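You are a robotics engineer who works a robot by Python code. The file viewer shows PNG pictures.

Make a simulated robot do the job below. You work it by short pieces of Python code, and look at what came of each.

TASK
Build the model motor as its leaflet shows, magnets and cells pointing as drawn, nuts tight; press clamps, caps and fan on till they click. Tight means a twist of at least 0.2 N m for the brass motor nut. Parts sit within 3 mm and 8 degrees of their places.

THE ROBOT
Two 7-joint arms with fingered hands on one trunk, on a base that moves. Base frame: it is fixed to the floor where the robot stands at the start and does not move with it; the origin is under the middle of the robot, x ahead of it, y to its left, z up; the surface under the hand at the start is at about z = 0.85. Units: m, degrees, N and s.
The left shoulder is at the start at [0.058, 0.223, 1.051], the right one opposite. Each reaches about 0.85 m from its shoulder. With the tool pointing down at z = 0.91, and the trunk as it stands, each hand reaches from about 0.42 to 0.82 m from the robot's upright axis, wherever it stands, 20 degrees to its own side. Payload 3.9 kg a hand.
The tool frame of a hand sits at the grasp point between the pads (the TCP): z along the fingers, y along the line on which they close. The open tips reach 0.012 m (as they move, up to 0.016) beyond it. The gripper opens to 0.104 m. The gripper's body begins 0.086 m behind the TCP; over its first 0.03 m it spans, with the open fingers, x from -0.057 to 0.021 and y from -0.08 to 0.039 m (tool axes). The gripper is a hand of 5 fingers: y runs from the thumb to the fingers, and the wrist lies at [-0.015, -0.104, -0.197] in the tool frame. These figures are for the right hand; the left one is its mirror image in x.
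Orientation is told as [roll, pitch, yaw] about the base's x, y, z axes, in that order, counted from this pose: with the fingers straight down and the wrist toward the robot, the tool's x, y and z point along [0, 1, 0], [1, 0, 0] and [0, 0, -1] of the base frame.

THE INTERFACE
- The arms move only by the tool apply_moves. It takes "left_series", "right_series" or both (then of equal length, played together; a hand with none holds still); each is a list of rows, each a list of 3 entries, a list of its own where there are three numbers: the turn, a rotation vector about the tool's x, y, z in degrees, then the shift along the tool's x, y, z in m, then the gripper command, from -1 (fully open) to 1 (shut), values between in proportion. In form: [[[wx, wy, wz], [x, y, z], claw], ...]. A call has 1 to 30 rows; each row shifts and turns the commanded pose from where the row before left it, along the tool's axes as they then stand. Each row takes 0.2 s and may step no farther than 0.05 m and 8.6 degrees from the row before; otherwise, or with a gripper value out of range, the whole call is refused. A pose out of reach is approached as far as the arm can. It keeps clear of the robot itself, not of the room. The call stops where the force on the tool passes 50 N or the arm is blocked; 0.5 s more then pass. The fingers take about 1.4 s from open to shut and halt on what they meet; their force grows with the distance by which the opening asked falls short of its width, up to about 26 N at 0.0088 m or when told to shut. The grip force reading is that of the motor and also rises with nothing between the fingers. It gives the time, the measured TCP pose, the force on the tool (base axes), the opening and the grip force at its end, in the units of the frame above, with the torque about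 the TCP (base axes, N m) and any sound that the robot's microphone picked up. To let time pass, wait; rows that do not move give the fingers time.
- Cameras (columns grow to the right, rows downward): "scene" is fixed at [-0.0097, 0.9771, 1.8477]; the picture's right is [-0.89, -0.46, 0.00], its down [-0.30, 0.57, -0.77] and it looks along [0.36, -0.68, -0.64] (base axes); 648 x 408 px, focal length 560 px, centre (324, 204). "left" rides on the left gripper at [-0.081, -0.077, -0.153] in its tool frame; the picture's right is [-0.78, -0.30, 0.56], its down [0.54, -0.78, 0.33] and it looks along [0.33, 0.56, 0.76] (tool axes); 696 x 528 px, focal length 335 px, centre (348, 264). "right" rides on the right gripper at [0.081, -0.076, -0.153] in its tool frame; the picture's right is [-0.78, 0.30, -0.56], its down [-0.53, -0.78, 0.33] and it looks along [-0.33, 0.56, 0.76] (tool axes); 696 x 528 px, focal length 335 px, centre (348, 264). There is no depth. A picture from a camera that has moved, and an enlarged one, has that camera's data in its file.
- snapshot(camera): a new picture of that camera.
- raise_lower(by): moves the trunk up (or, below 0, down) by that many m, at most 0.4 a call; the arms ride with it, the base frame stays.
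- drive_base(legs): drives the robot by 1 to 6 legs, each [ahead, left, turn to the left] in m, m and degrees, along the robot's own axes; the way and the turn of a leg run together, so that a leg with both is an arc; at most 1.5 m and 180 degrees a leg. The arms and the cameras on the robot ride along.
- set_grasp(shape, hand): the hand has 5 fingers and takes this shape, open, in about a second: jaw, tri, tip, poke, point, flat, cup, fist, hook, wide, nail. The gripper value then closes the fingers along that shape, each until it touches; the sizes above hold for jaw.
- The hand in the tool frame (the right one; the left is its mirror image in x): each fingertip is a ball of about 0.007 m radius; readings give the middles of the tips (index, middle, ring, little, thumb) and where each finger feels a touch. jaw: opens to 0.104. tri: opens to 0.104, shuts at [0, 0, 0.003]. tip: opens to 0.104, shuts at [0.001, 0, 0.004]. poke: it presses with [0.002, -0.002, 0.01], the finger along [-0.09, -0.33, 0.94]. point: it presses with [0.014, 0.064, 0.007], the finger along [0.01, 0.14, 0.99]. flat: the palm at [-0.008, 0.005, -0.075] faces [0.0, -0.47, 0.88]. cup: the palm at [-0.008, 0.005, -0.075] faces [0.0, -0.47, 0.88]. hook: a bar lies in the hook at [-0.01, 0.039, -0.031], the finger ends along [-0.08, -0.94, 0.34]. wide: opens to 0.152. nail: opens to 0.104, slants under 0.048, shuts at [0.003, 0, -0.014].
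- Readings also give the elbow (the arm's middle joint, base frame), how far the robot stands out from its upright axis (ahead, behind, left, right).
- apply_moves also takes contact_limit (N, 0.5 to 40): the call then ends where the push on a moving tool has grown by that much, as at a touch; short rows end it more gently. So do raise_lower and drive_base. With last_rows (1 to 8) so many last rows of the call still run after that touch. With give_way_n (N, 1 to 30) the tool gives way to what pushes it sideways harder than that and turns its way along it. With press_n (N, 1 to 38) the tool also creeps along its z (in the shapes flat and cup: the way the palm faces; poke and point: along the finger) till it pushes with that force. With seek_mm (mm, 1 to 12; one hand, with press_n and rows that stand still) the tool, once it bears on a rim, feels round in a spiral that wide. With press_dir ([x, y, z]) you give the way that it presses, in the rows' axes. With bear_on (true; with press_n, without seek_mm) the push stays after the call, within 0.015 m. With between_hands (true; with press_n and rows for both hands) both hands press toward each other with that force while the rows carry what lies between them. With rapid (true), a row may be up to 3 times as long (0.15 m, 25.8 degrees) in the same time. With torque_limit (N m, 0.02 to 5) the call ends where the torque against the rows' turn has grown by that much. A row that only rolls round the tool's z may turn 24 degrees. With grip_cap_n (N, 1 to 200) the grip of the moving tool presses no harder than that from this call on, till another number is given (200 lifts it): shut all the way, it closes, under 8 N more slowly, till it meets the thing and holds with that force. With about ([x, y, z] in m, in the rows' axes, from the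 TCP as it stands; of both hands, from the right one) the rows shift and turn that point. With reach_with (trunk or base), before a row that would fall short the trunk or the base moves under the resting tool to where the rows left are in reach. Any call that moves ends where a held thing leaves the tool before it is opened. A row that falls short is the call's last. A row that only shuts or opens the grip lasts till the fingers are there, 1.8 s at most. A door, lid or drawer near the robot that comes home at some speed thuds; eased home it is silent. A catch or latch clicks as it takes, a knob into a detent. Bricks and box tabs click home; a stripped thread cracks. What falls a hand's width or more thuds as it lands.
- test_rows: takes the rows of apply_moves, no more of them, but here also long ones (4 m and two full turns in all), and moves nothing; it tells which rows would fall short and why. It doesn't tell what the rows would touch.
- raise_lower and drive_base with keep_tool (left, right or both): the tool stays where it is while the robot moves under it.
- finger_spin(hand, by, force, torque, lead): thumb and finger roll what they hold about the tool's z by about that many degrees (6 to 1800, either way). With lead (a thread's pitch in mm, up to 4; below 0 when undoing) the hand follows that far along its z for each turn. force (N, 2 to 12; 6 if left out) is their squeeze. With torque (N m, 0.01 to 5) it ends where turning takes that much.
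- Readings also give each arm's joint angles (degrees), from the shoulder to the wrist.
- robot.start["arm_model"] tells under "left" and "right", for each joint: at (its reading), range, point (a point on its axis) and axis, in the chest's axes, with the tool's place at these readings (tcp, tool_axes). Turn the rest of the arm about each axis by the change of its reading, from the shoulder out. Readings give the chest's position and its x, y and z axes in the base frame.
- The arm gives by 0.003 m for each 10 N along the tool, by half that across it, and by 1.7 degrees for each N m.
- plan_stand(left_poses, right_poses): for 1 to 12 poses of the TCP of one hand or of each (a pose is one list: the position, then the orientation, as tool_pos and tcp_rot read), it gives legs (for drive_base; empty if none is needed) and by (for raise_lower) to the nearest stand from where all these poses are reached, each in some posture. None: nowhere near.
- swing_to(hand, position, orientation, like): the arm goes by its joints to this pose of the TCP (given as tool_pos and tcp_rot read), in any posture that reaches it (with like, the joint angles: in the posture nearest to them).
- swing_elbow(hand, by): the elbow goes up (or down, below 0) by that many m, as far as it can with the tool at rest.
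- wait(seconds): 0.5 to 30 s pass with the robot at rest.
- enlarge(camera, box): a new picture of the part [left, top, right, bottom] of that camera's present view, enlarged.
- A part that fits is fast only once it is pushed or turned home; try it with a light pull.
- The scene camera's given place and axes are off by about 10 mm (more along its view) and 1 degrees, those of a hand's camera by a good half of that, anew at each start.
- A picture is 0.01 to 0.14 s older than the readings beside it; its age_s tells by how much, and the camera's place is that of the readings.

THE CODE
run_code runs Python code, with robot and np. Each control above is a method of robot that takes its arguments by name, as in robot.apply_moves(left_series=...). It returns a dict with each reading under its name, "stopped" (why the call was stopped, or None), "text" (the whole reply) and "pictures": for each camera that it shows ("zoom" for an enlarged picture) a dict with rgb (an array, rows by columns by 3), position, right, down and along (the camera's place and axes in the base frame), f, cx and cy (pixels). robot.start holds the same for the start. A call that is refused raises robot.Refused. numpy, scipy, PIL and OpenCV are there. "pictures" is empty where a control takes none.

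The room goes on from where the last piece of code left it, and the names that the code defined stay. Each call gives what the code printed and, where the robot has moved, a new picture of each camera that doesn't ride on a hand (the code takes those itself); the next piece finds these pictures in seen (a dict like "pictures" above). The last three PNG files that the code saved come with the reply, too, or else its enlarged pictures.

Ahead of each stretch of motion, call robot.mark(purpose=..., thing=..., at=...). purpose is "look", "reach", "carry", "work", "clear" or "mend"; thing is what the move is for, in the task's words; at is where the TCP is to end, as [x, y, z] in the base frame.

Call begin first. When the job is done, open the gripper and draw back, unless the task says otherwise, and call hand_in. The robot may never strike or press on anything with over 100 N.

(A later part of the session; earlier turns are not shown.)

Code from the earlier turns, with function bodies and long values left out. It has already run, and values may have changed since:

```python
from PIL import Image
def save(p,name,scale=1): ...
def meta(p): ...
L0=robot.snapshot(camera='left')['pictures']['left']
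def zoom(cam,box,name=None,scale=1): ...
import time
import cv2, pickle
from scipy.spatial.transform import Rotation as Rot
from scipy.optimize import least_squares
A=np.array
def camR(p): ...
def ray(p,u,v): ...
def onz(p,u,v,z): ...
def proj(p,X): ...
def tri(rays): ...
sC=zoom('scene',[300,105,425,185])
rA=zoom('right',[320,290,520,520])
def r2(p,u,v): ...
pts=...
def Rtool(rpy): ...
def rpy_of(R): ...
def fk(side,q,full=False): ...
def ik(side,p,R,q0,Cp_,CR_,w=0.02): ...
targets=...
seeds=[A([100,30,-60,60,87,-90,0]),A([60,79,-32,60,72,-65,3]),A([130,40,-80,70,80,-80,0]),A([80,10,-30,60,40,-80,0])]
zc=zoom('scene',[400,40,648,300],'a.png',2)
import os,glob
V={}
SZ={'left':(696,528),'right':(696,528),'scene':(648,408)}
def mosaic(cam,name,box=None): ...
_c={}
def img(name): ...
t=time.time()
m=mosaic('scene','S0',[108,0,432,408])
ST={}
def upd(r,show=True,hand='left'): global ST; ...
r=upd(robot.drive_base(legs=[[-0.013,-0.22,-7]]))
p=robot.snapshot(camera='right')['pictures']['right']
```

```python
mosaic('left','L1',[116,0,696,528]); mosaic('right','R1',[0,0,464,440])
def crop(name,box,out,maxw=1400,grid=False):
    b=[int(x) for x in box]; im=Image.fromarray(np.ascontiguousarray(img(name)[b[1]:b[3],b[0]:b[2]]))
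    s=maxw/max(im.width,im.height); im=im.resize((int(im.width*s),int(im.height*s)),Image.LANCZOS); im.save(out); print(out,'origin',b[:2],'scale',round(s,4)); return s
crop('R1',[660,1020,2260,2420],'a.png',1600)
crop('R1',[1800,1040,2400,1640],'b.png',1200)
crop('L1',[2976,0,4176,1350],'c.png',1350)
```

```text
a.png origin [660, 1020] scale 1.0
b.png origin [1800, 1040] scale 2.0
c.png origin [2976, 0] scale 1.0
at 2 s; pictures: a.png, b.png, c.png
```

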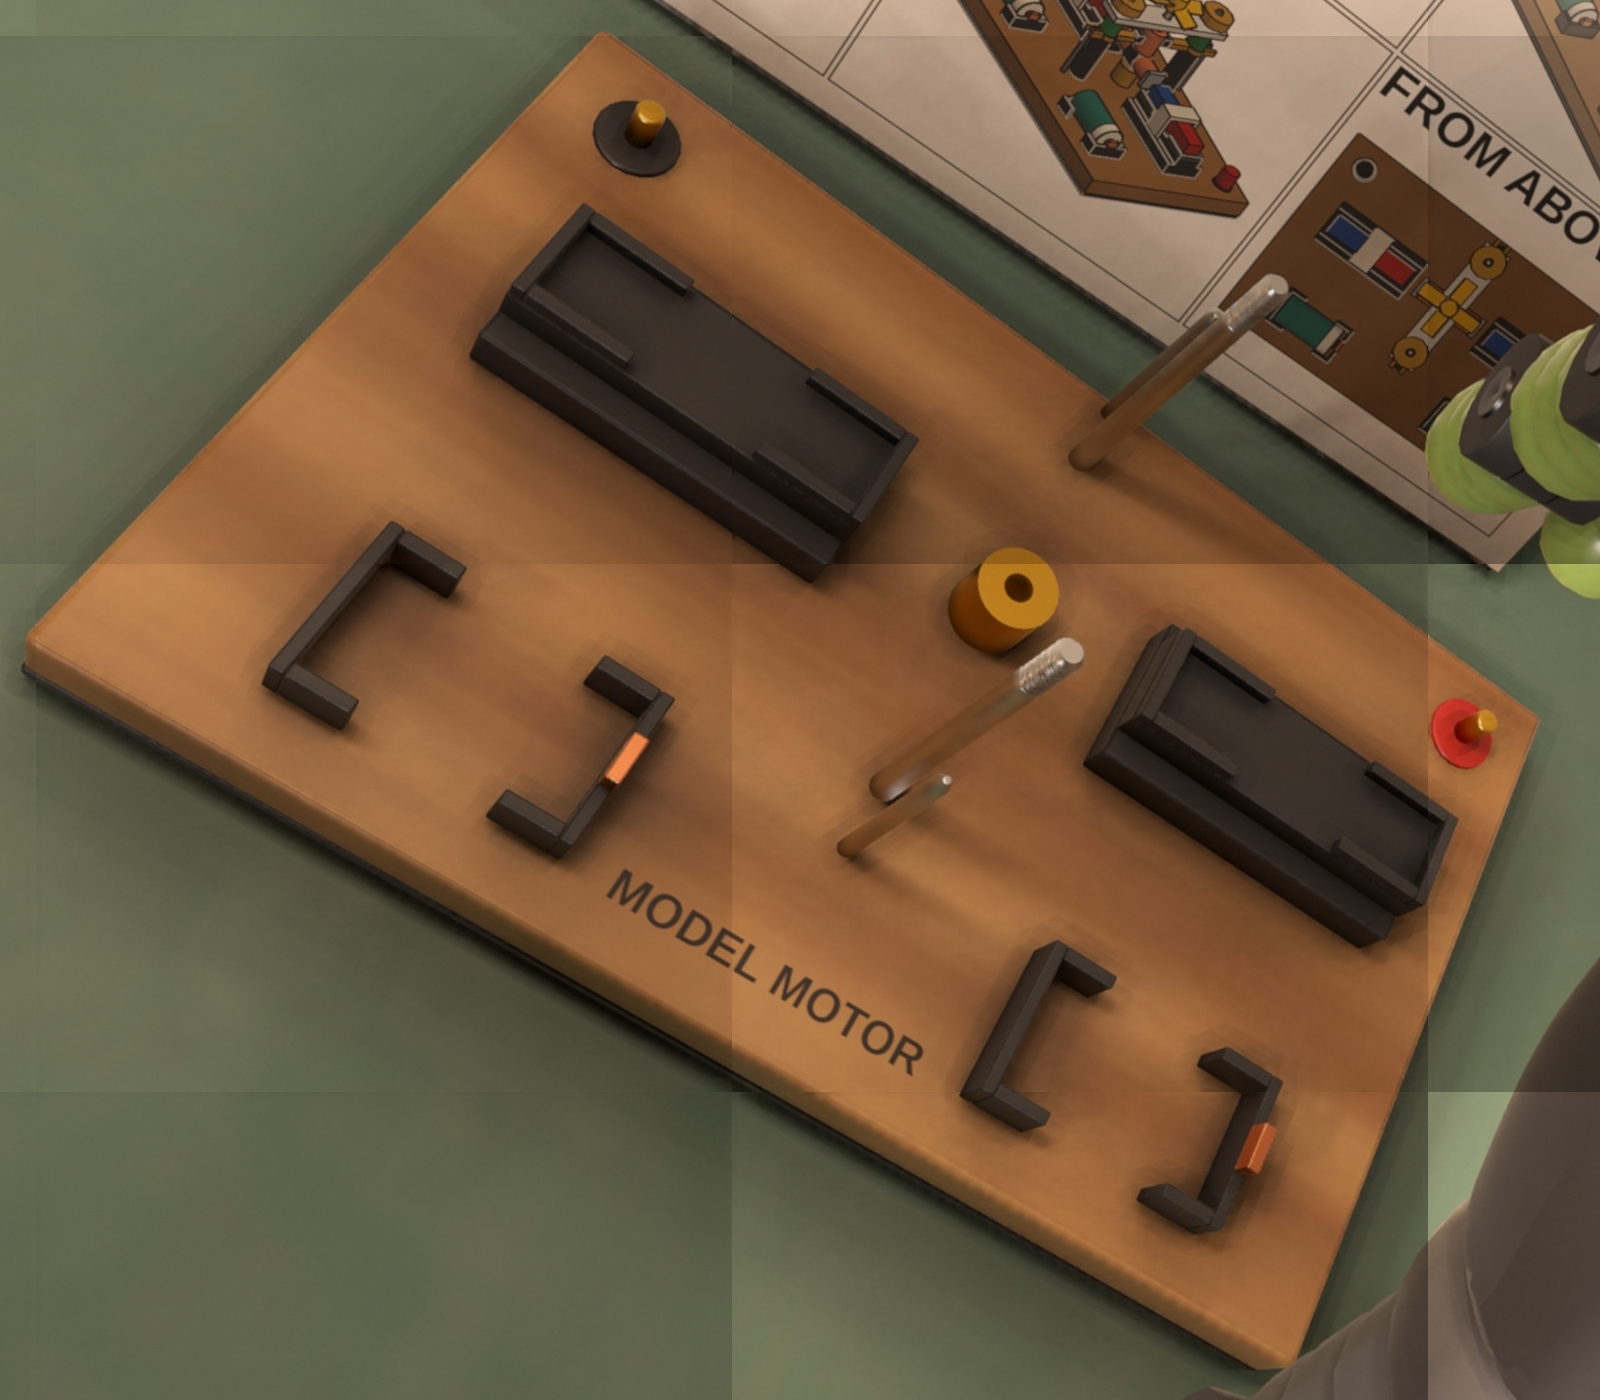

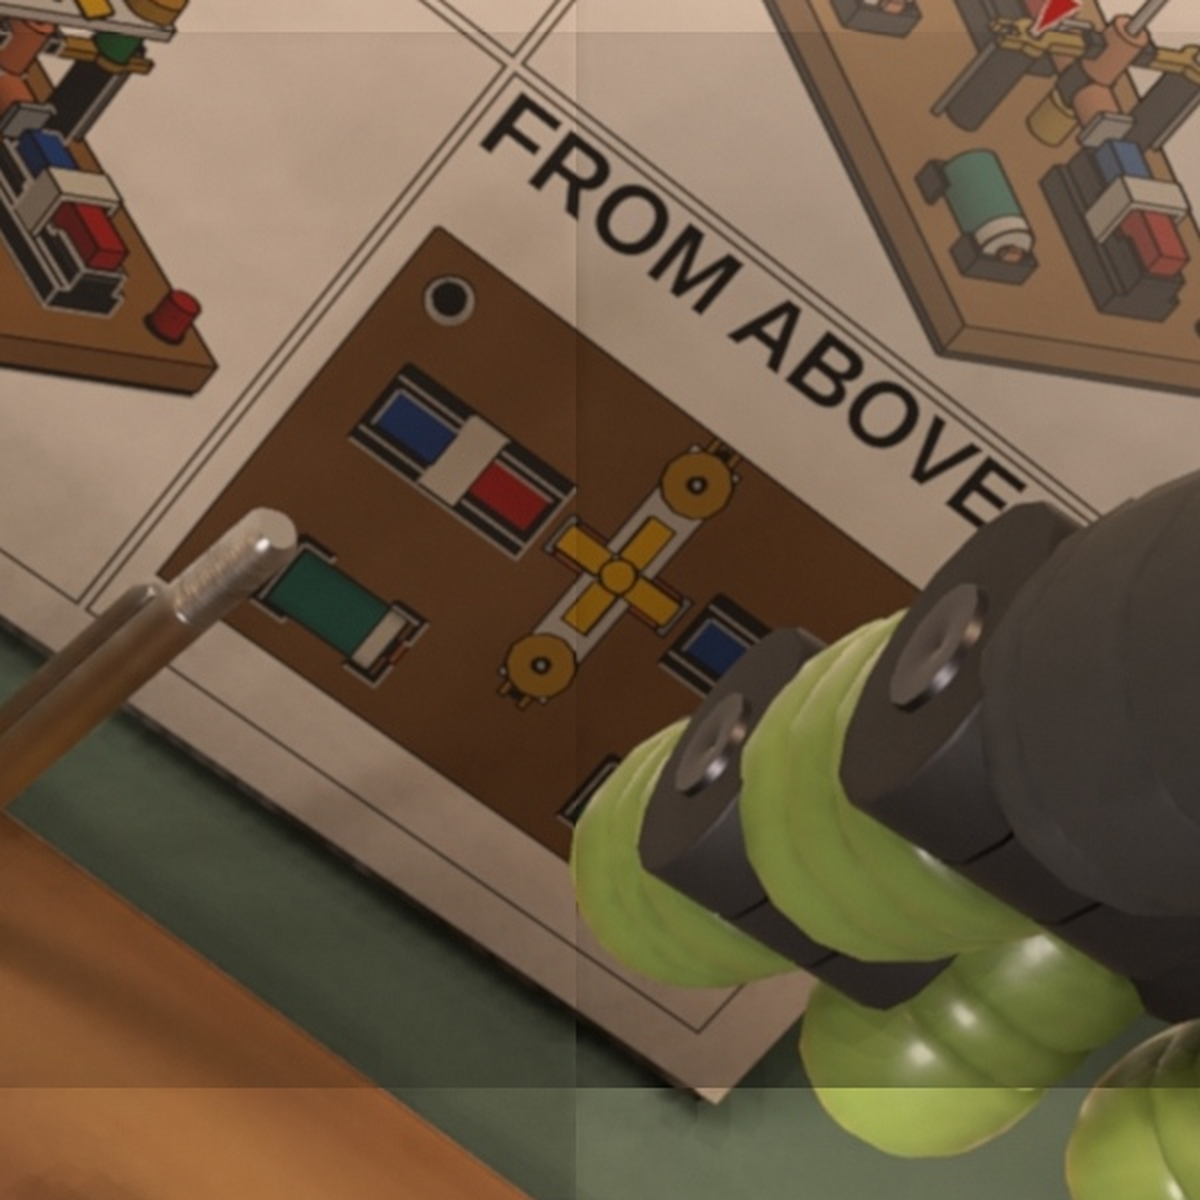

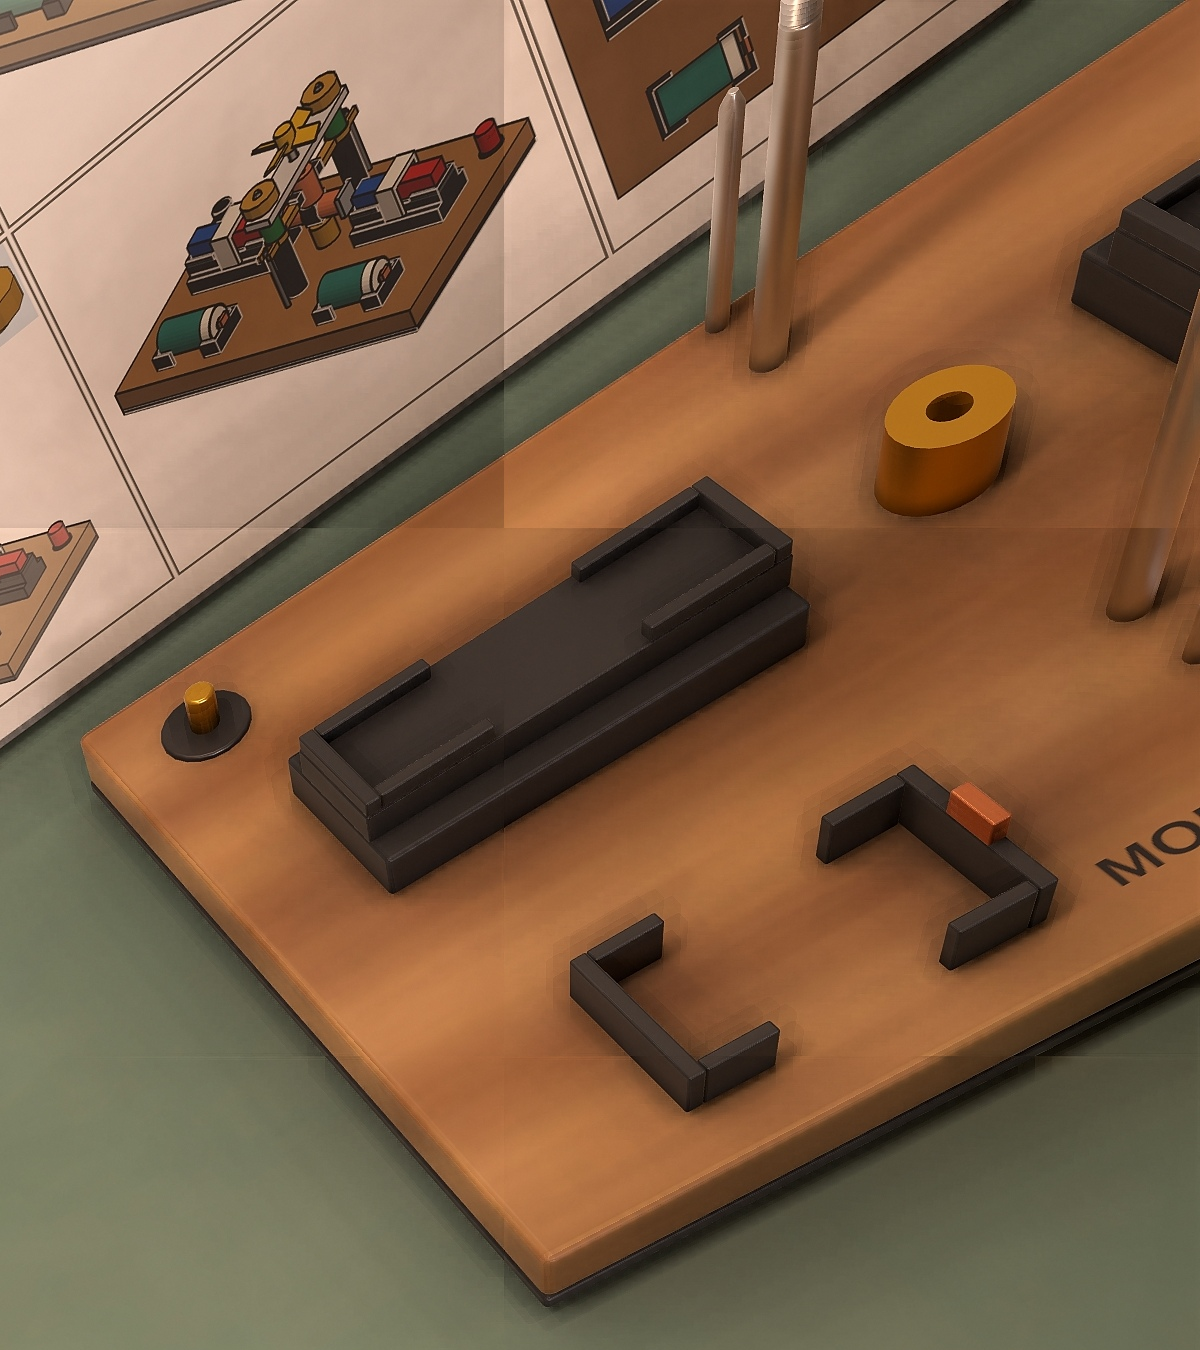

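```python
crop('L0',[2500,500,3900,1900],'a.png',1400)
crop('L1',[1600,1200,2900,2500],'b.png',1300)
crop('R0',[0,500,1600,2400],'c.png',1900)
```

```text
a.png origin [2500, 500] scale 1.0
b.png origin [1600, 1200] scale 1.0
c.png origin [0, 500] scale 1.0
at 2 s; pictures: a.png, b.png, c.png
```

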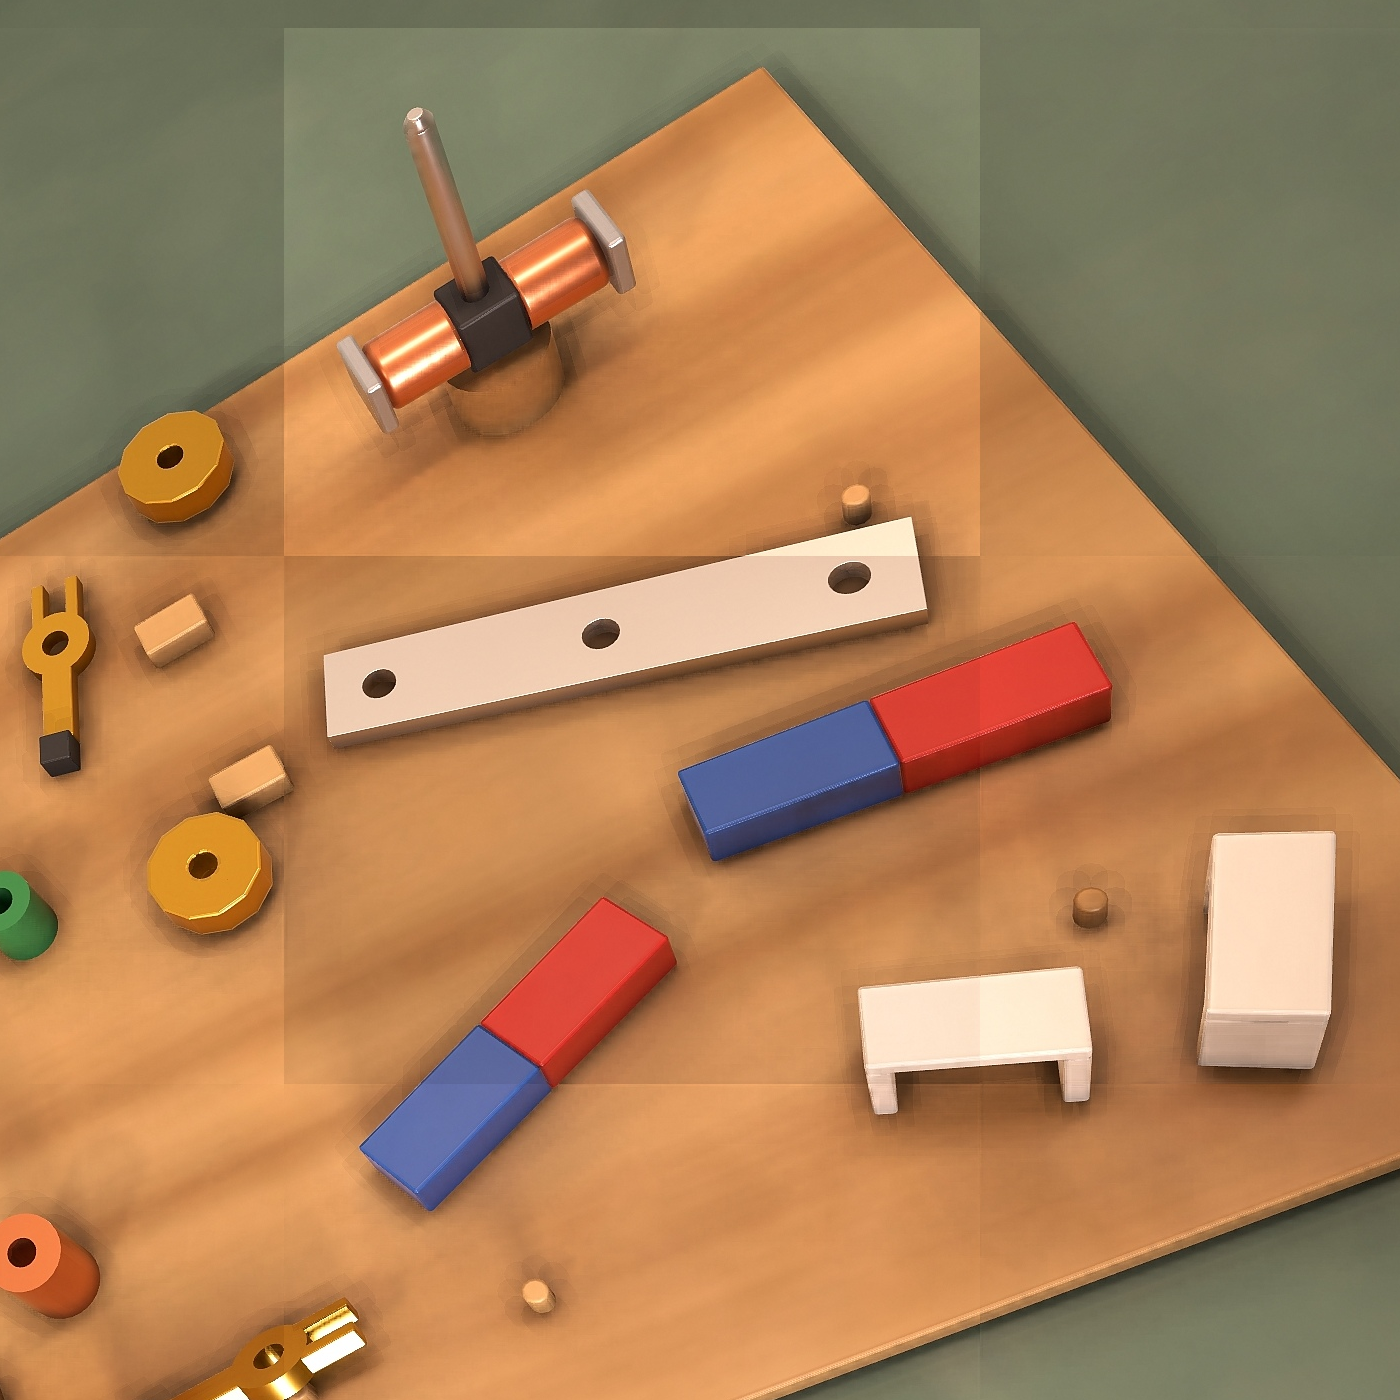

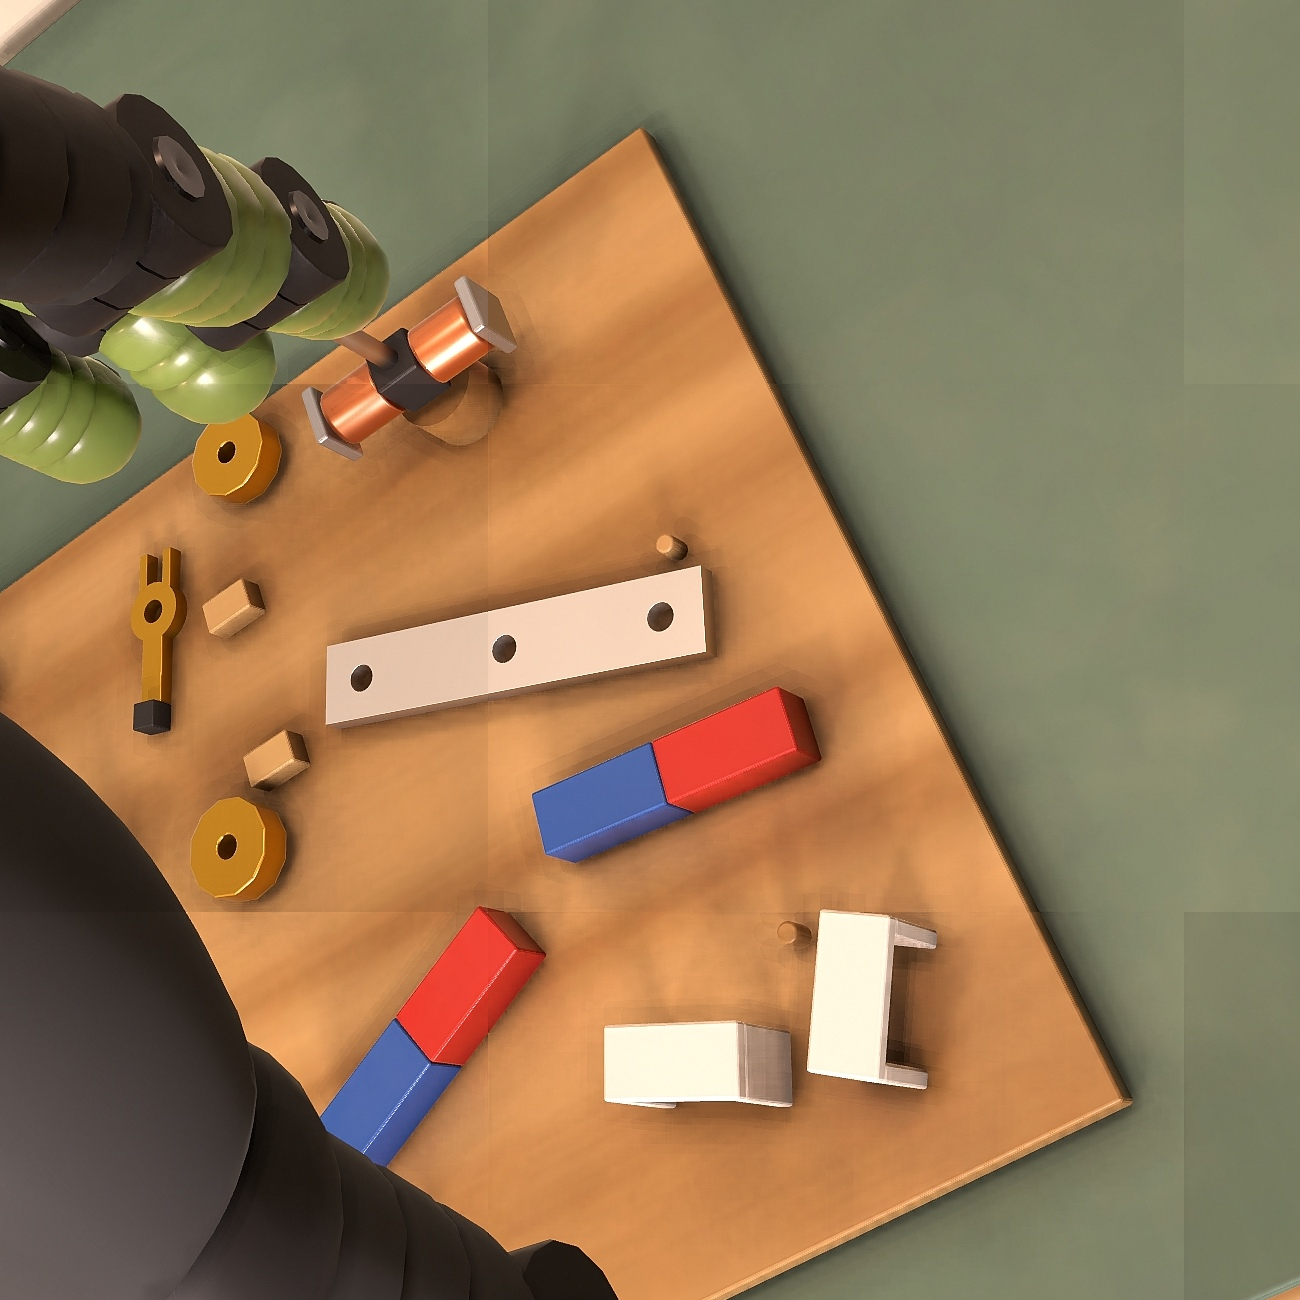

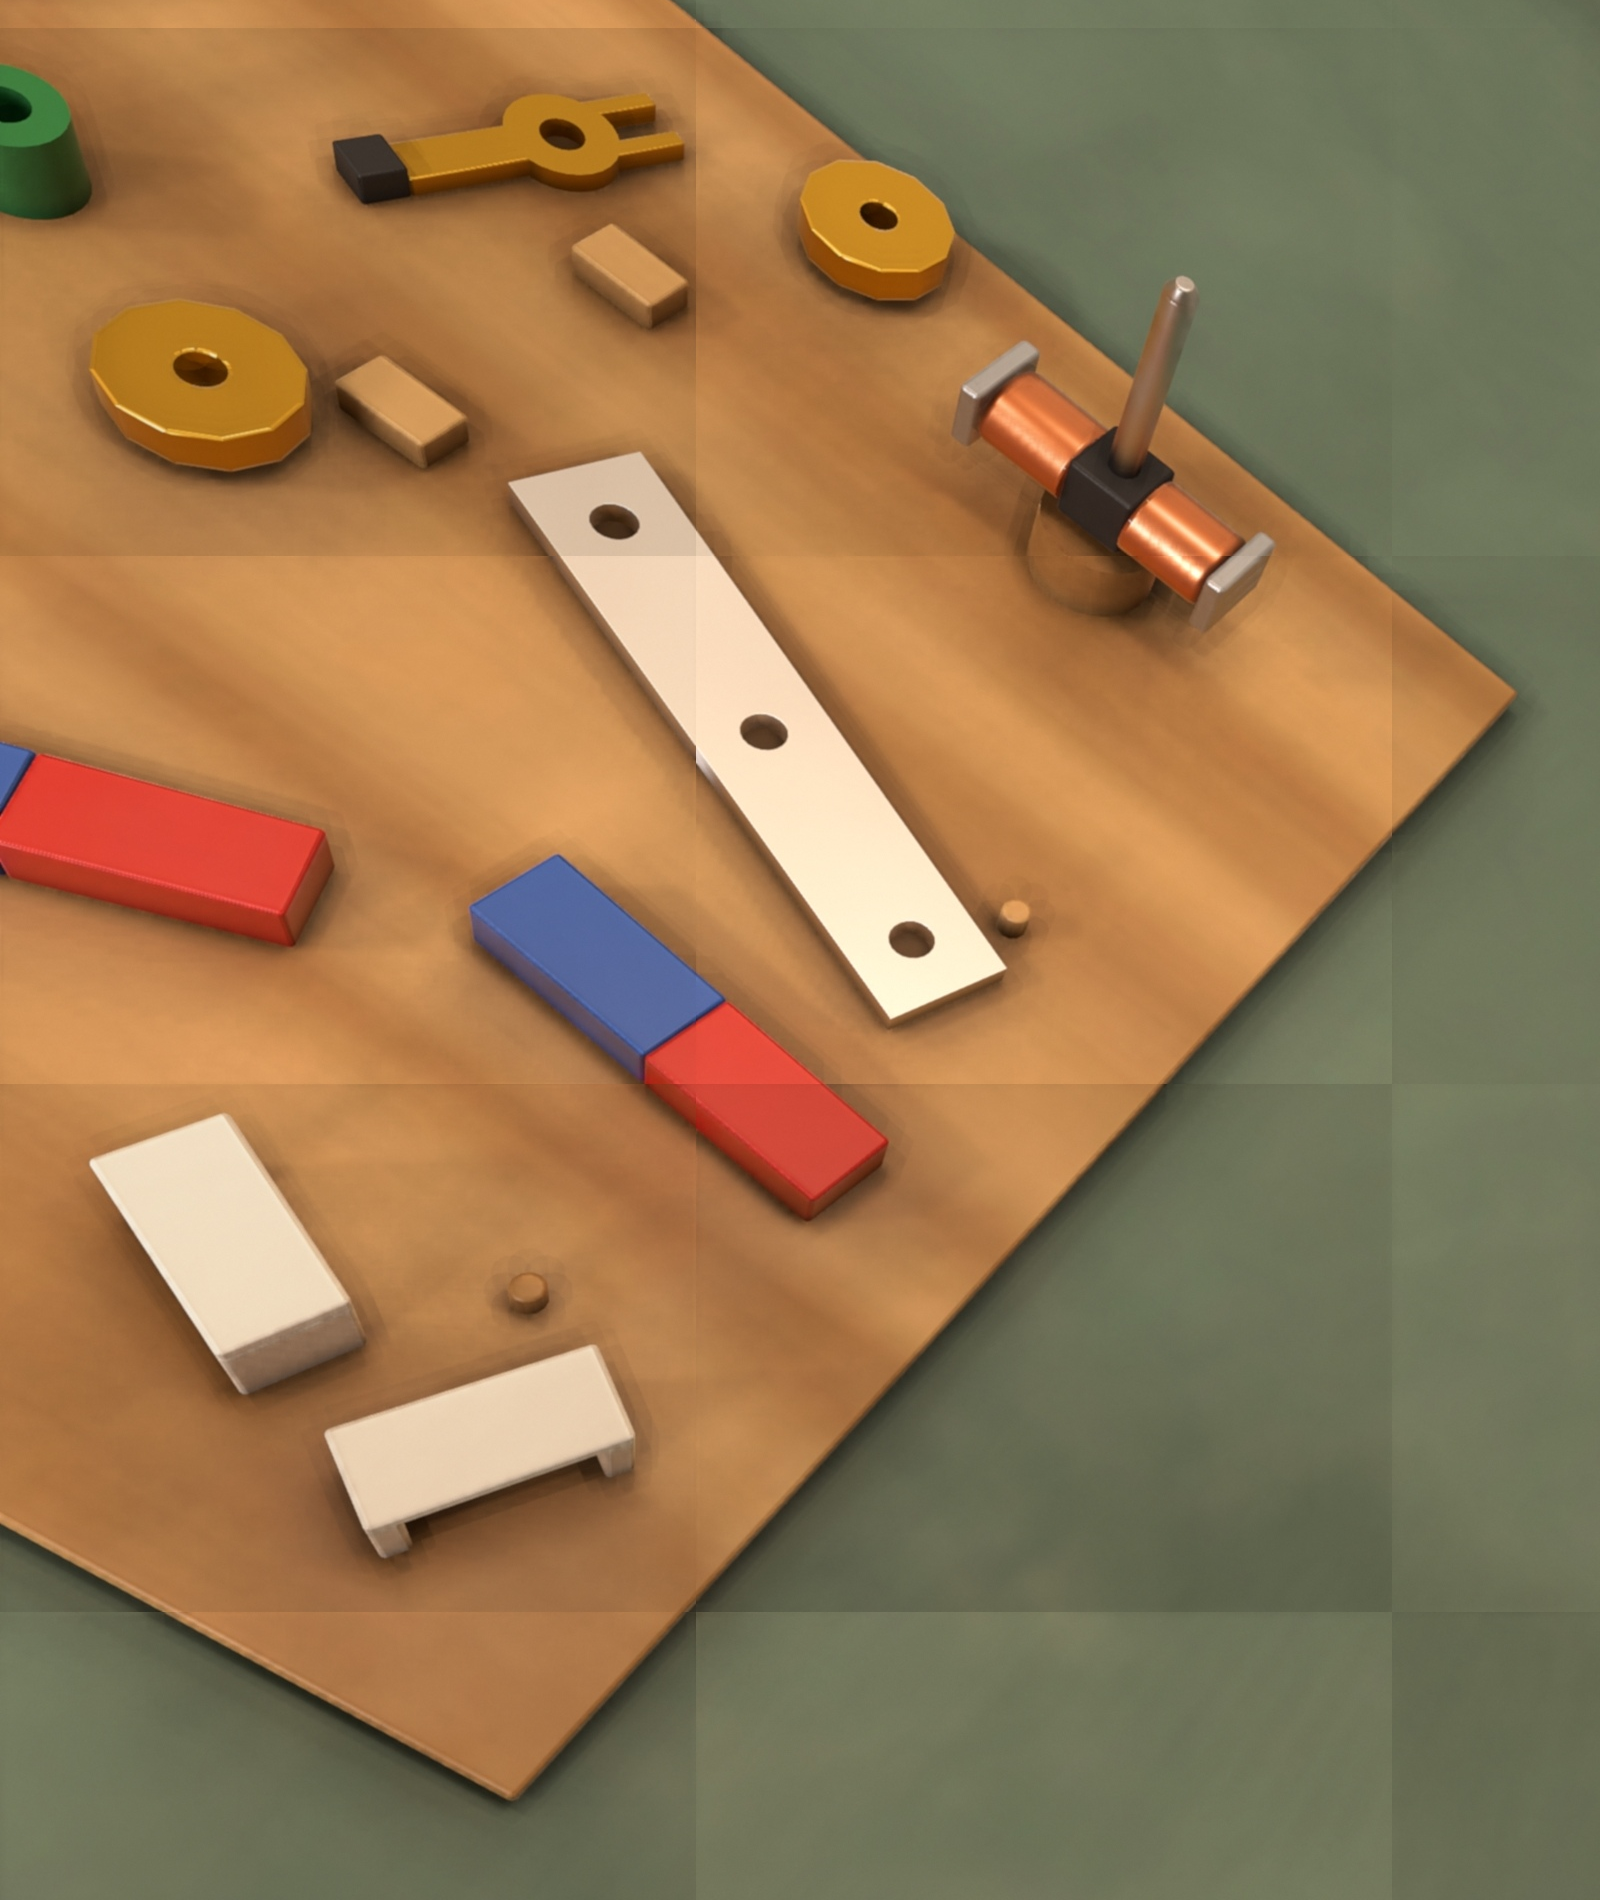

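```python
OB={}   # (view,landmark)->(u,v,sigma)
def add(view,d,origin=(0,0),scale=1,sig=1.5):
    for k,(u,v) in d.items(): OB[(view,k)]=(origin[0]+u/scale,origin[1]+v/scale,sig)
def addz(view,z,d,scale=2,sig=2.5):
    m=V[view]
    for k,(u,v) in d.items(): OB[(view,k)]=((u/scale-z['cx'])/z['f']*m['f']+m['cx'],(v/scale-z['cy'])/z['f']*m['f']+m['cy'],sig)
add('L0',dict(rotor_top=(416,114),nut1=(170,457),nut2=(203,864),br1=(55,643),pL=(379,683),pM=(601,633),pR=(849,577),pc1=(324,655),pc2=(911,517),pc3=(927,609),pc4=(328,737),m1a=(678,772),m1b=(1075,622),m1c=(1111,684),m1d=(708,833),m2a=(360,1147),m2b=(603,897),m2c=(668,937),m2d=(425,1188),cAa=(1213,834),cAb=(1335,831),cAc=(1331,1012),cAd=(1205,1012),cBa=(858,989),cBb=(1082,967),cBc=(1092,1048),cBd=(867,1067),trayBR=(763,68),comm=(21,1252),br2=(268,1357)),(2500,500))
add('L1',dict(nut1=(226,452),nut2=(227,846),br1=(152,611),pL=(361,678),pM=(504,648),pR=(660,616),pc1=(327,646),pc2=(702,566),pc3=(706,652),pc4=(326,724),m1a=(532,794),m1b=(779,687),m1c=(798,749),m1d=(546,853),m2b=(480,907),m2c=(517,949),cAa=(821,910),cAb=(891,915),cAc=(880,1078),cAd=(807,1071),cBa=(604,1026),cBb=(738,1021),cBc=(741,1099),cBd=(604,1101),trayBR=(641,128),trayFR=(1126,1099)),(1600,1200))
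add('R0',dict(rotor_top=(1184,284),nut1=(878,215),nut2=(201,368),br1=(562,134),pL=(614,522),pM=(764,732),pR=(912,940),pc1=(640,452),pc2=(1006,968),pc3=(890,1020),pc4=(508,483),m1a=(558,854),m1b=(888,1141),m1c=(811,1201),m1d=(470,908),m2b=(326,830),m2c=(283,913),cAa=(597,1345),cAb=(634,1436),cAc=(366,1528),cAd=(324,1433),cBa=(227,1114),cBb=(349,1299),cBc=(221,1355),cBd=(89,1162),trayBR=(1516,692),trayFR=(512,1795)),(0,500))
add('R1',dict(blackpin=(650,112),bearing=(1019,587),redpin=(1486,719),postR=(1274,287),postF=(1071,652),pinF=(946,779),pinR=(1216,315),bBL=(603,33),bFL=(27,638),bBR=(1539,720),tabL=(627,758),hL1=(394,521),hL2=(271,663),hL3=(675,697),hL4=(570,843),mhL1=(585,204),mhL2=(918,439),mhL3=(862,521),mhL4=(510,290),tabR=(1260,1146)),(660,1020))
add('L1',dict(blackpin=(200,692),bearing=(949,406),pinR=(734,90),bBL=(82,741),bFL=(548,1262),tabL=(975,803),mhL1=(300,738),mhL2=(706,477),mhL3=(792,541),mhL4=(369,806),hL1=(570,961),hL2=(690,1079),hL3=(913,765),hL4=(1057,882)),(2976,0))
addz('R0',rA,dict(postF=(917,599),pinF=(793,647),tabR=(906,862),bBL=(503,61)),sig=4)
for k,v in pts.items():
    kk={'plateL':'pL','plateM':'pM','plateR':'pR','corner':'trayBR'}.get(k,k)
    addz('S0',v[0][0],{kk:v[0][1:]})
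    if ('L0',kk) not in OB: addz('L0',v[1][0],{kk:v[1][1:]})
addz('S0',sC,dict(postR=(532,114),pinR=(488,209),postF=(862,243),blackpin=(297,524),tabR=(1045,307),bBL=(207,570)))
CAL={'left':np.zeros(6),'right':np.zeros(6),'scene':np.zeros(6)}
DV={}; LM={}
def corr(m,c=None,dv=None):
    c=CAL[m['cam']] if c is None else c
    R=camR(m['nom']); U,_,Vt=np.linalg.svd(R); R=U@Vt; p=m['nom']['position']+R@c[:3]; R=R@Rot.from_rotvec(c[3:]).as_matrix()
    if dv is not None:
        p=p+dv[:3]; R=Rot.from_rotvec(dv[3:]).as_matrix()@R
    return p,R
def setview(m,dv=None):
    p,R=corr(m,None,dv); m['position']=p; m['right'],m['down'],m['along']=R.T
from scipy.sparse import lil_matrix
EXTRA=[]
def BA(verbose=True,sp=0.0004,sr=0.07):
    from collections import Counter
    cnt=Counter(k for _,k in OB); ob=[(v,k,*o) for (v,k),o in OB.items() if cnt[k]>=2]
    lms=sorted({o[1] for o in ob}); vs=sorted({o[0] for o in ob}); cams=['left','right','scene']
    li={k:i for i,k in enumerate(lms)}; 
    for k in lms:
        if k not in LM: LM[k]=tri([ray(V[o[0]],o[2],o[3]) for o in ob if o[1]==k])[0]
    x0=np.r_[np.concatenate([CAL[c] for c in cams]),np.concatenate([DV.get(v,np.zeros(6)) for v in vs]),np.concatenate([LM[k] for k in lms])]
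    byv={v:[o for o in ob if o[0]==v] for v in vs}
    idx={v:A([li[o[1]] for o in byv[v]]) for v in vs}; uv={v:A([o[2:4] for o in byv[v]]) for v in vs}; sg={v:A([o[4] for o in byv[v]]) for v in vs}
    def f(x,raw=False):
        C={c:x[6*i:6*i+6] for i,c in enumerate(cams)}; D=x[18:18+6*len(vs)].reshape(-1,6); X=x[18+6*len(vs):].reshape(-1,3); res=[]; rr={}
        for v,d in zip(vs,D):
            m=V[v]; p,R=corr(m,C[m['cam']],d); c=(X[idx[v]]-p)@R
            e=np.stack([m['cx']+m['f']*c[:,0]/c[:,2],m['cy']+m['f']*c[:,1]/c[:,2]],1)-uv[v]; rr[v]=e
            res.append((e/sg[v][:,None]).ravel())
            s=0.01 if m['cam']=='scene' else m.get('w',1)
            res.append(np.r_[d[:3]/(sp*s),d[3:]/np.radians(sr*s)])
        for c in cams:
            s=2 if c=='scene' else 1
            res.append(np.r_[C[c][:3]/(0.005*s),C[c][3:]/np.radians(0.6*s)])
        for e in EXTRA: res.append(np.atleast_1d(e(C,{k:X[i] for k,i in li.items()})))
        return rr if raw else np.concatenate(res)
    s=least_squares(f,x0,x_scale=0.001,loss='soft_l1',f_scale=2.0)
    x=s.x; J=s.jac; cov=np.linalg.inv(J.T@J); sd=np.sqrt(np.diag(cov))
    for i,c in enumerate(cams):
        CAL[c]=x[6*i:6*i+6].copy()
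        if verbose: print(c,'mm',np.round(CAL[c][:3]*1e3,2),'deg',np.round(np.degrees(CAL[c][3:]),3),'sd',np.round(sd[6*i:6*i+3]*1e3,2),np.round(np.degrees(sd[6*i+3:6*i+6]),3))
    for i,v in enumerate(vs): DV[v]=x[18+6*i:24+6*i].copy()
    for k,i in li.items(): LM[k]=x[18+6*len(vs)+3*i:18+6*len(vs)+3*i+3].copy()
    for n,m in V.items(): setview(m,DV.get(n))
    rr=f(x,True)
    if verbose:
        for v in vs:
            e=np.linalg.norm(rr[v],axis=1); print(v,len(e),'rms',round(float(np.sqrt((e**2).mean())),2),'dv',np.round(DV[v][:3]*1e3,2),np.round(np.degrees(DV[v][3:]),2),[(byv[v][i][1],round(float(e[i]),1)) for i in np.where(e>4)[0]])
    pickle.dump((OB,CAL,DV,LM),open('views/ba.pkl','wb'))
BA()
for k in sorted(LM): print(k,LM[k])
```

```text
left mm [1.95 1.72 3.59] deg [-0.024  0.045 -0.215] sd [3.42 3.51 3.61] [0.31  0.256 0.181]
right mm [ 2.96 -1.01 -1.84] deg [ 0.259 -0.194  0.047] sd [3.66 3.51 3.64] [0.309 0.289 0.199]
scene mm [ 4.27 -2.52 -2.73] deg [-0.728  0.313  0.233] sd [5.97 7.14 6.07] [0.288 0.27  0.314]
L0 37 rms 0.67 dv [ 0.02 -0.1   0.14] [-0.02 -0.03 -0.05] []
L1 40 rms 1.03 dv [-0.01  0.11 -0.17] [0.02 0.03 0.05] []
R0 31 rms 1.25 dv [ 0.03  0.09 -0.18] [0.02 0.03 0.  ] []
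R1 18 rms 1.01 dv [-0.04 -0.09  0.21] [-0.02 -0.03  0.  ] []
S0 25 rms 7.64 dv [-0. -0.  0.] [ 0.  0. -0.] [('postF', 37.7)]
bBL [ 0.6131 -0.2118  0.8698]
bFL [ 0.4466 -0.1839  0.8694]
bearing [ 0.5277 -0.3342  0.8877]
black [0.6321 0.3778 0.8748]
blackpin [ 0.5915 -0.2278  0.8835]
br1 [0.6267 0.2256 0.864 ]
br2 [0.4339 0.2664 0.8689]
cAa [0.4301 0.082  0.8836]
cAb [0.4205 0.0696 0.8841]
cAc [0.3945 0.0891 0.8845]
cAd [0.4038 0.1018 0.884 ]
cBa [0.4365 0.1394 0.8837]
cBb [0.4206 0.1107 0.8843]
cBc [0.4072 0.118  0.884 ]
cBd [0.4226 0.1466 0.8847]
comm [0.476  0.2998 0.8834]
fan [0.6148 0.445  0.8744]
green1 [0.5608 0.2678 0.8775]
green2 [0.5917 0.3839 0.8778]
hL1 [ 0.4872 -0.2239  0.8814]
hL2 [ 0.4543 -0.2182  0.8817]
hL3 [ 0.4773 -0.2809  0.882 ]
hL4 [ 0.4442 -0.2749  0.8822]
m1a [0.4993 0.1366 0.8715]
m1b [0.4829 0.0689 0.8717]
m1c [0.4678 0.0725 0.8721]
m1d [0.4839 0.1398 0.8722]
m2b [0.484  0.1621 0.8713]
m2c [0.4691 0.1574 0.8719]
mhL1 [ 0.5578 -0.2259  0.894 ]
mhL2 [ 0.5447 -0.3019  0.8945]
mhL3 [ 0.5217 -0.2979  0.8947]
mhL4 [ 0.5337 -0.2219  0.8944]
nut1 [0.6479 0.1779 0.872 ]
nut2 [0.5418 0.224  0.872 ]
pL [0.5615 0.1705 0.8647]
pM [0.541  0.1292 0.8646]
pR [0.5206 0.088  0.8643]
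pc1 [0.5767 0.1763 0.8645]
pc2 [0.525  0.0725 0.8639]
pc3 [0.5052 0.0822 0.8641]
pc4 [0.5571 0.1861 0.8643]
peg1 [0.5252 0.3194 0.8666]
peg2 [0.4496 0.4884 0.8667]
pinF [ 0.4669 -0.3237  0.9254]
pinR [ 0.5871 -0.3438  0.9258]
postF [ 0.4812 -0.3263  0.9631]
postR [ 0.5718 -0.3411  0.9627]
red [0.5501 0.5032 0.8754]
rotor_top [0.614  0.1088 0.9517]
tabL [ 0.4616 -0.2769  0.8872]
tabR [ 0.4362 -0.4196  0.891 ]
trayBR [0.6498 0.0252 0.8586]
trayFR [0.3725 0.0547 0.8548]
tube1 [0.497  0.4333 0.9057]
tube2 [0.5022 0.4829 0.9059]
at 2 s; pictures: none, as the robot has not moved
```

```python
del OB[('S0','postF')]
BA(False)
GRIP={'left':-1.,'right':-1.}
def pose(hand='left'): return np.r_[ST[hand+'_tool_pos'],ST[hand+'_tcp_rot']].astype(float)
def g_of(gap): return float(np.clip(1-2*gap/0.104,-1,1))
def dense(x0,wps,blend):
    P=[A(x0,float)]+[A(w,float) for w in wps]
    def dist(a,b): return max(np.linalg.norm((a-b)[:3]),np.linalg.norm((a-b)[3:6])*0.002,1e-6)
    out=[P[0]]
    for i in range(1,len(P)):
        a,b=P[i-1],P[i]
        if i<len(P)-1:
            c=P[i+1]; bl=blend[i-1] if np.ndim(blend) else blend
            s=b+(a-b)*min(0.5,bl/dist(a,b)); e=b+(c-b)*min(0.5,bl/dist(b,c))
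            l=out[-1]
            out+=[l+(s-l)*t for t in np.linspace(0,1,40)[1:]]
            out+=[(1-t)**2*s+2*t*(1-t)*b+t*t*e for t in np.linspace(0,1,30)[1:]]
        else:
            l=out[-1]; out+=[l+(b-l)*t for t in np.linspace(0,1,40)[1:]]
    return A(out)
def sample(D,v,w,n=None):
    d=np.diff(D,axis=0); c=np.maximum.reduce([np.linalg.norm(d[:,:3],axis=1)/v,np.linalg.norm(d[:,3:6],axis=1)/w,np.abs(d[:,6])/0.35])+1e-9
    s=np.r_[0,np.cumsum(c)]; S=s[-1]
    def prof(n): return np.minimum(1,np.minimum(np.arange(1,n+1),np.arange(n,0,-1))/2.5)
    if n is None:
        n=1
        while S/prof(n).sum()*prof(n).max()>1: n+=1
    t=np.cumsum(prof(n)); t=t/t[-1]*S
    return np.stack([np.interp(t,s,D[:,k]) for k in range(7)],1)
def torows(x0,X):
    rows=[]; p=A(x0[:3]); R=Rtool(x0[3:6])
    for x in X:
        R2=Rtool(x[3:6]); rows.append([np.degrees(Rot.from_matrix(R.T@R2).as_rotvec()).tolist(),(R.T@(x[:3]-p)).tolist(),float(np.clip(x[6],-1,1))]); p=x[:3]; R=R2
    return rows
def W(p,yaw,g=None,roll=0,pitch=0): return [p[0],p[1],p[2],roll,pitch,yaw,g]
def plan(hand,wps,v=0.04,w=8,blend=0.04,n=None,x0=None):
    x0=np.r_[pose(hand),GRIP[hand]] if x0 is None else x0
    g=x0[6]; ww=[]
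    for a in wps:
        a=list(a); g=g if a[6] is None else a[6]; a[6]=g; ww.append(a)
    return torows(x0,sample(dense(x0,ww,blend),v,w,n))
PICS={}
def run(rows,hand='left',show=True,**kw):
    r=robot.apply_moves(**{hand+'_series':rows},**kw); GRIP[hand]=rows[-1][2]; return upd(r,show,hand)
def go(wps,hand='left',v=0.04,w=8,blend=0.04,hold=0,**kw):
    rows=plan(hand,wps,v,w,blend); rows+=[[[0,0,0],[0,0,0],rows[-1][2]]]*hold
    while len(rows)>30:
        r=run(rows[:30],hand,False,**kw); rows=rows[30:]
        if r['stopped']: return upd(r,True,hand)
    return run(rows,hand,True,**kw)
def test(wps,hand='left'):
    x0=np.r_[pose(hand),0]; X=A([list(a[:6])+[0] for a in wps],float)
    print(robot.test_rows(**{hand+'_series':torows(x0,X)})['text'])
test([W([0.27,-0.66,1.05],50)],'right')
test([W([0.483,0.104,0.93],-13.6),W([0.483,0.104,0.87],-13.6),W([0.483,0.104,1.02],-13.6),W([0.517,-0.40,1.02],-9.4),W([0.517,-0.40,0.90],-9.4)])
test([W([0.483,0.104,0.93],-13.6),W([0.483,0.104,1.0],-13.6),W([0.54,-0.26,1.0],-9.4),W([0.54,-0.26,0.90],-9.4)])
```

```text
right hand would fall short: row 1 (row 1: joint 7 at its end (1 is at the shoulder); short by 0.111 m and 17.0 degrees; another posture of the arm reaches the last pose; with reach_with the robot looks for a place from which the rows are in reach)
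right fingertips at the last pose, as now bent (base frame): [[0.302, -0.612, 1.048], [0.316, -0.622, 1.047], [0.329, -0.633, 1.051], [0.339, -0.644, 1.07], [0.232, -0.705, 1.049]]
left hand would fall short: row 4, 5 (row 4: joint 2 at its end (1 is at the shoulder); short by 0.2 m and 2.0 degrees; the last pose is in reach with the trunk moved by 0.05 m; with reach_with the robot looks for a place from which the rows are in reach)
left fingertips at the last pose, as now bent (base frame): [[0.573, -0.416, 0.899], [0.577, -0.399, 0.898], [0.58, -0.383, 0.902], [0.58, -0.367, 0.921], [0.458, -0.391, 0.9]]
left hand would fall short: row 3, 4 (row 3: joint 2 at its end (1 is at the shoulder); short by 0.069 m and 1.0 degrees; another posture of the arm reaches the last pose; with reach_with the robot looks for a place from which the rows are in reach)
left fingertips at the last pose, as now bent (base frame): [[0.596, -0.276, 0.899], [0.599, -0.259, 0.898], [0.603, -0.243, 0.902], [0.603, -0.227, 0.921], [0.481, -0.251, 0.9]]
at 2 s; pictures: scene
```

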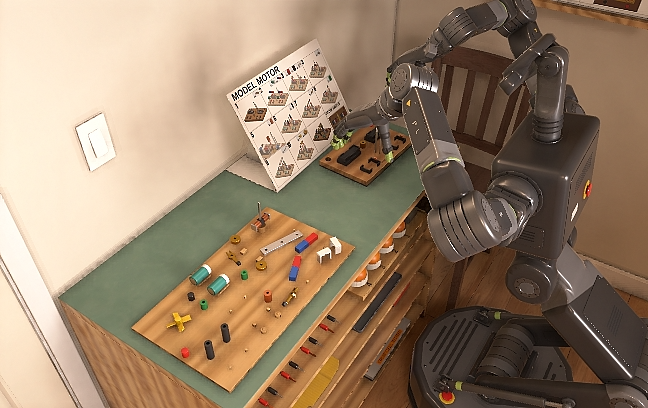

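```python
def toolcam(m,x):
    # camera (corrected) in tool frame from a view m with reading pose x
    R=Rtool(x[3:6]); U,_,Vt=np.linalg.svd(camR(m['nom'])); return R.T@(m['nom']['position']-x[:3]),R.T@U@Vt
MOUNT={'left':toolcam(V['L1'],pose('left')),'right':toolcam(V['R1'],pose('right'))}
print(MOUNT)
print(toolcam(V['L0'],np.r_[robot.start['left_tool_pos'],robot.start['left_tcp_rot']]))
def vcam(hand,x):
    R=Rtool(x[3:6]); p=A(x[:3])+R@MOUNT[hand][0]; C=R@MOUNT[hand][1]
    return dict(position=p,right=C[:,0],down=C[:,1],along=C[:,2],f=335.1,cx=348,cy=264)
PT=A([LM['postF'],LM['postR'],LM['bearing'],LM['blackpin'],[0.55,-0.45,0.88],[0.44,-0.39,0.88],[0.53,-0.33,1.02]])
for w in [W([0.27,-0.66,1.08],25,pitch=-15),W([0.30,-0.68,1.08],30,pitch=-20),W([0.33,-0.68,1.08],25,pitch=-15,roll=15),W([0.33,-0.66,1.08],15,pitch=-15,roll=25),W([0.33,-0.66,1.08],0,pitch=-10,roll=35)]:
    c=vcam('right',w[:6]); print(w,c['position'],np.round(proj(c,PT)).tolist()); test([w],'right')
Cp=A(ST['chest position']); CR=A(ST['chest axes']).T
for s in seeds[:3]: print(ik('left',A([0.47,0.10,1.03]),Rtool([0,0,-13.6]),s,Cp,CR))
```

```text
{'left': (array([-0.0822, -0.0772, -0.1527]), array([[-0.7765,  0.5349,  0.3332],
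       [-0.2959, -0.7763,  0.5566],
       [ 0.5564,  0.3336,  0.761 ]])), 'right': (array([ 0.0813, -0.077 , -0.1514]), array([[-0.7741, -0.5368, -0.3356],
       [ 0.297 , -0.7761,  0.5563],
       [-0.559 ,  0.331 ,  0.7602]]))}
(array([-0.0819, -0.0773, -0.1519]), array([[-0.7757,  0.5348,  0.3351],
       [-0.2961, -0.7774,  0.555 ],
       [ 0.5573,  0.3313,  0.7613]]))
[0.27, -0.66, 1.08, 0, -15, 25, None] [ 0.1327 -0.6343  1.2063] [[200.0, 75.0], [255.0, 87.0], [210.0, 124.0], [199.0, 76.0], [266.0, 183.0], [183.0, 163.0], [248.0, 43.0]]
right hand would fall short: row 1 (row 1: joint 7 at its end (1 is at the shoulder); short by 0.054 m and 5.0 degrees; another posture of the arm reaches the last pose; with reach_with the robot looks for a place from which the rows are in reach)
right fingertips at the last pose, as now bent (base frame): [[0.319, -0.631, 1.093], [0.327, -0.645, 1.093], [0.333, -0.661, 1.097], [0.333, -0.678, 1.115], [0.219, -0.684, 1.064]]
[0.3, -0.68, 1.08, 0, -20, 30, None] [ 0.1518 -0.6716  1.196 ] [[186.0, 94.0], [244.0, 111.0], [197.0, 145.0], [192.0, 103.0], [251.0, 203.0], [163.0, 178.0], [236.0, 67.0]]
right hand would fall short: row 1 (row 1: joint 7 at its end (1 is at the shoulder); short by 0.086 m and 10.0 degrees; another posture of the arm reaches the last pose; with reach_with the robot looks for a place from which the rows are in reach)
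right fingertips at the last pose, as now bent (base frame): [[0.345, -0.647, 1.098], [0.354, -0.661, 1.098], [0.362, -0.676, 1.102], [0.362, -0.694, 1.119], [0.252, -0.707, 1.059]]
[0.33, -0.68, 1.08, 15, -15, 25, None] [ 0.2067 -0.694   1.2217] [[183.0, 126.0], [244.0, 126.0], [209.0, 170.0], [201.0, 129.0], [269.0, 216.0], [179.0, 212.0], [223.0, 85.0]]
right hand would fall short: row 1 (row 1: joint 7 at its end (1 is at the shoulder); short by 0.077 m and 9.0 degrees; another posture of the arm reaches the last pose; with reach_with the robot looks for a place from which the rows are in reach)
right fingertips at the last pose, as now bent (base frame): [[0.378, -0.65, 1.095], [0.387, -0.664, 1.09], [0.395, -0.679, 1.09], [0.398, -0.699, 1.103], [0.278, -0.703, 1.064]]
[0.33, -0.66, 1.08, 25, -15, 15, None] [ 0.2128 -0.6813  1.2258] [[167.0, 170.0], [226.0, 156.0], [202.0, 207.0], [185.0, 168.0], [270.0, 239.0], [182.0, 255.0], [197.0, 121.0]]
right hand would fall short: row 1 (row 1: joint 7 at its end (1 is at the shoulder); short by 0.039 m and 4.0 degrees; another posture of the arm reaches the last pose; with reach_with the robot looks for a place from which the rows are in reach)
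right fingertips at the last pose, as now bent (base frame): [[0.382, -0.639, 1.096], [0.389, -0.653, 1.089], [0.394, -0.669, 1.085], [0.395, -0.691, 1.095], [0.275, -0.674, 1.064]]
[0.33, -0.66, 1.08, 35, -10, 0, None] [ 0.2246 -0.6802  1.2347] [[126.0, 211.0], [181.0, 179.0], [173.0, 236.0], [144.0, 200.0], [251.0, 249.0], [169.0, 290.0], [140.0, 153.0]]
every row is in reach
right fingertips at the last pose, as now bent (base frame): [[0.387, -0.653, 1.092], [0.39, -0.667, 1.082], [0.391, -0.683, 1.076], [0.388, -0.706, 1.082], [0.272, -0.659, 1.069]]
(array([117.0525,  79.8416, -75.0608, 111.6324,  88.8738, -85.2621,  25.8646]), np.float64(6.106833382340842e-05), np.float64(29.73792757319096))
(array([112.2233,  79.5713, -69.6221, 111.6333,  88.2896, -86.2328,  25.841 ]), np.float64(0.00026382103389206143), np.float64(28.767171316007776))
(array([117.0545,  79.8416, -75.063 , 111.6324,  88.874 , -85.2617,  25.8646]), np.float64(6.106011680575118e-05), np.float64(29.73831279524019))
at 2 s; pictures: scene
```

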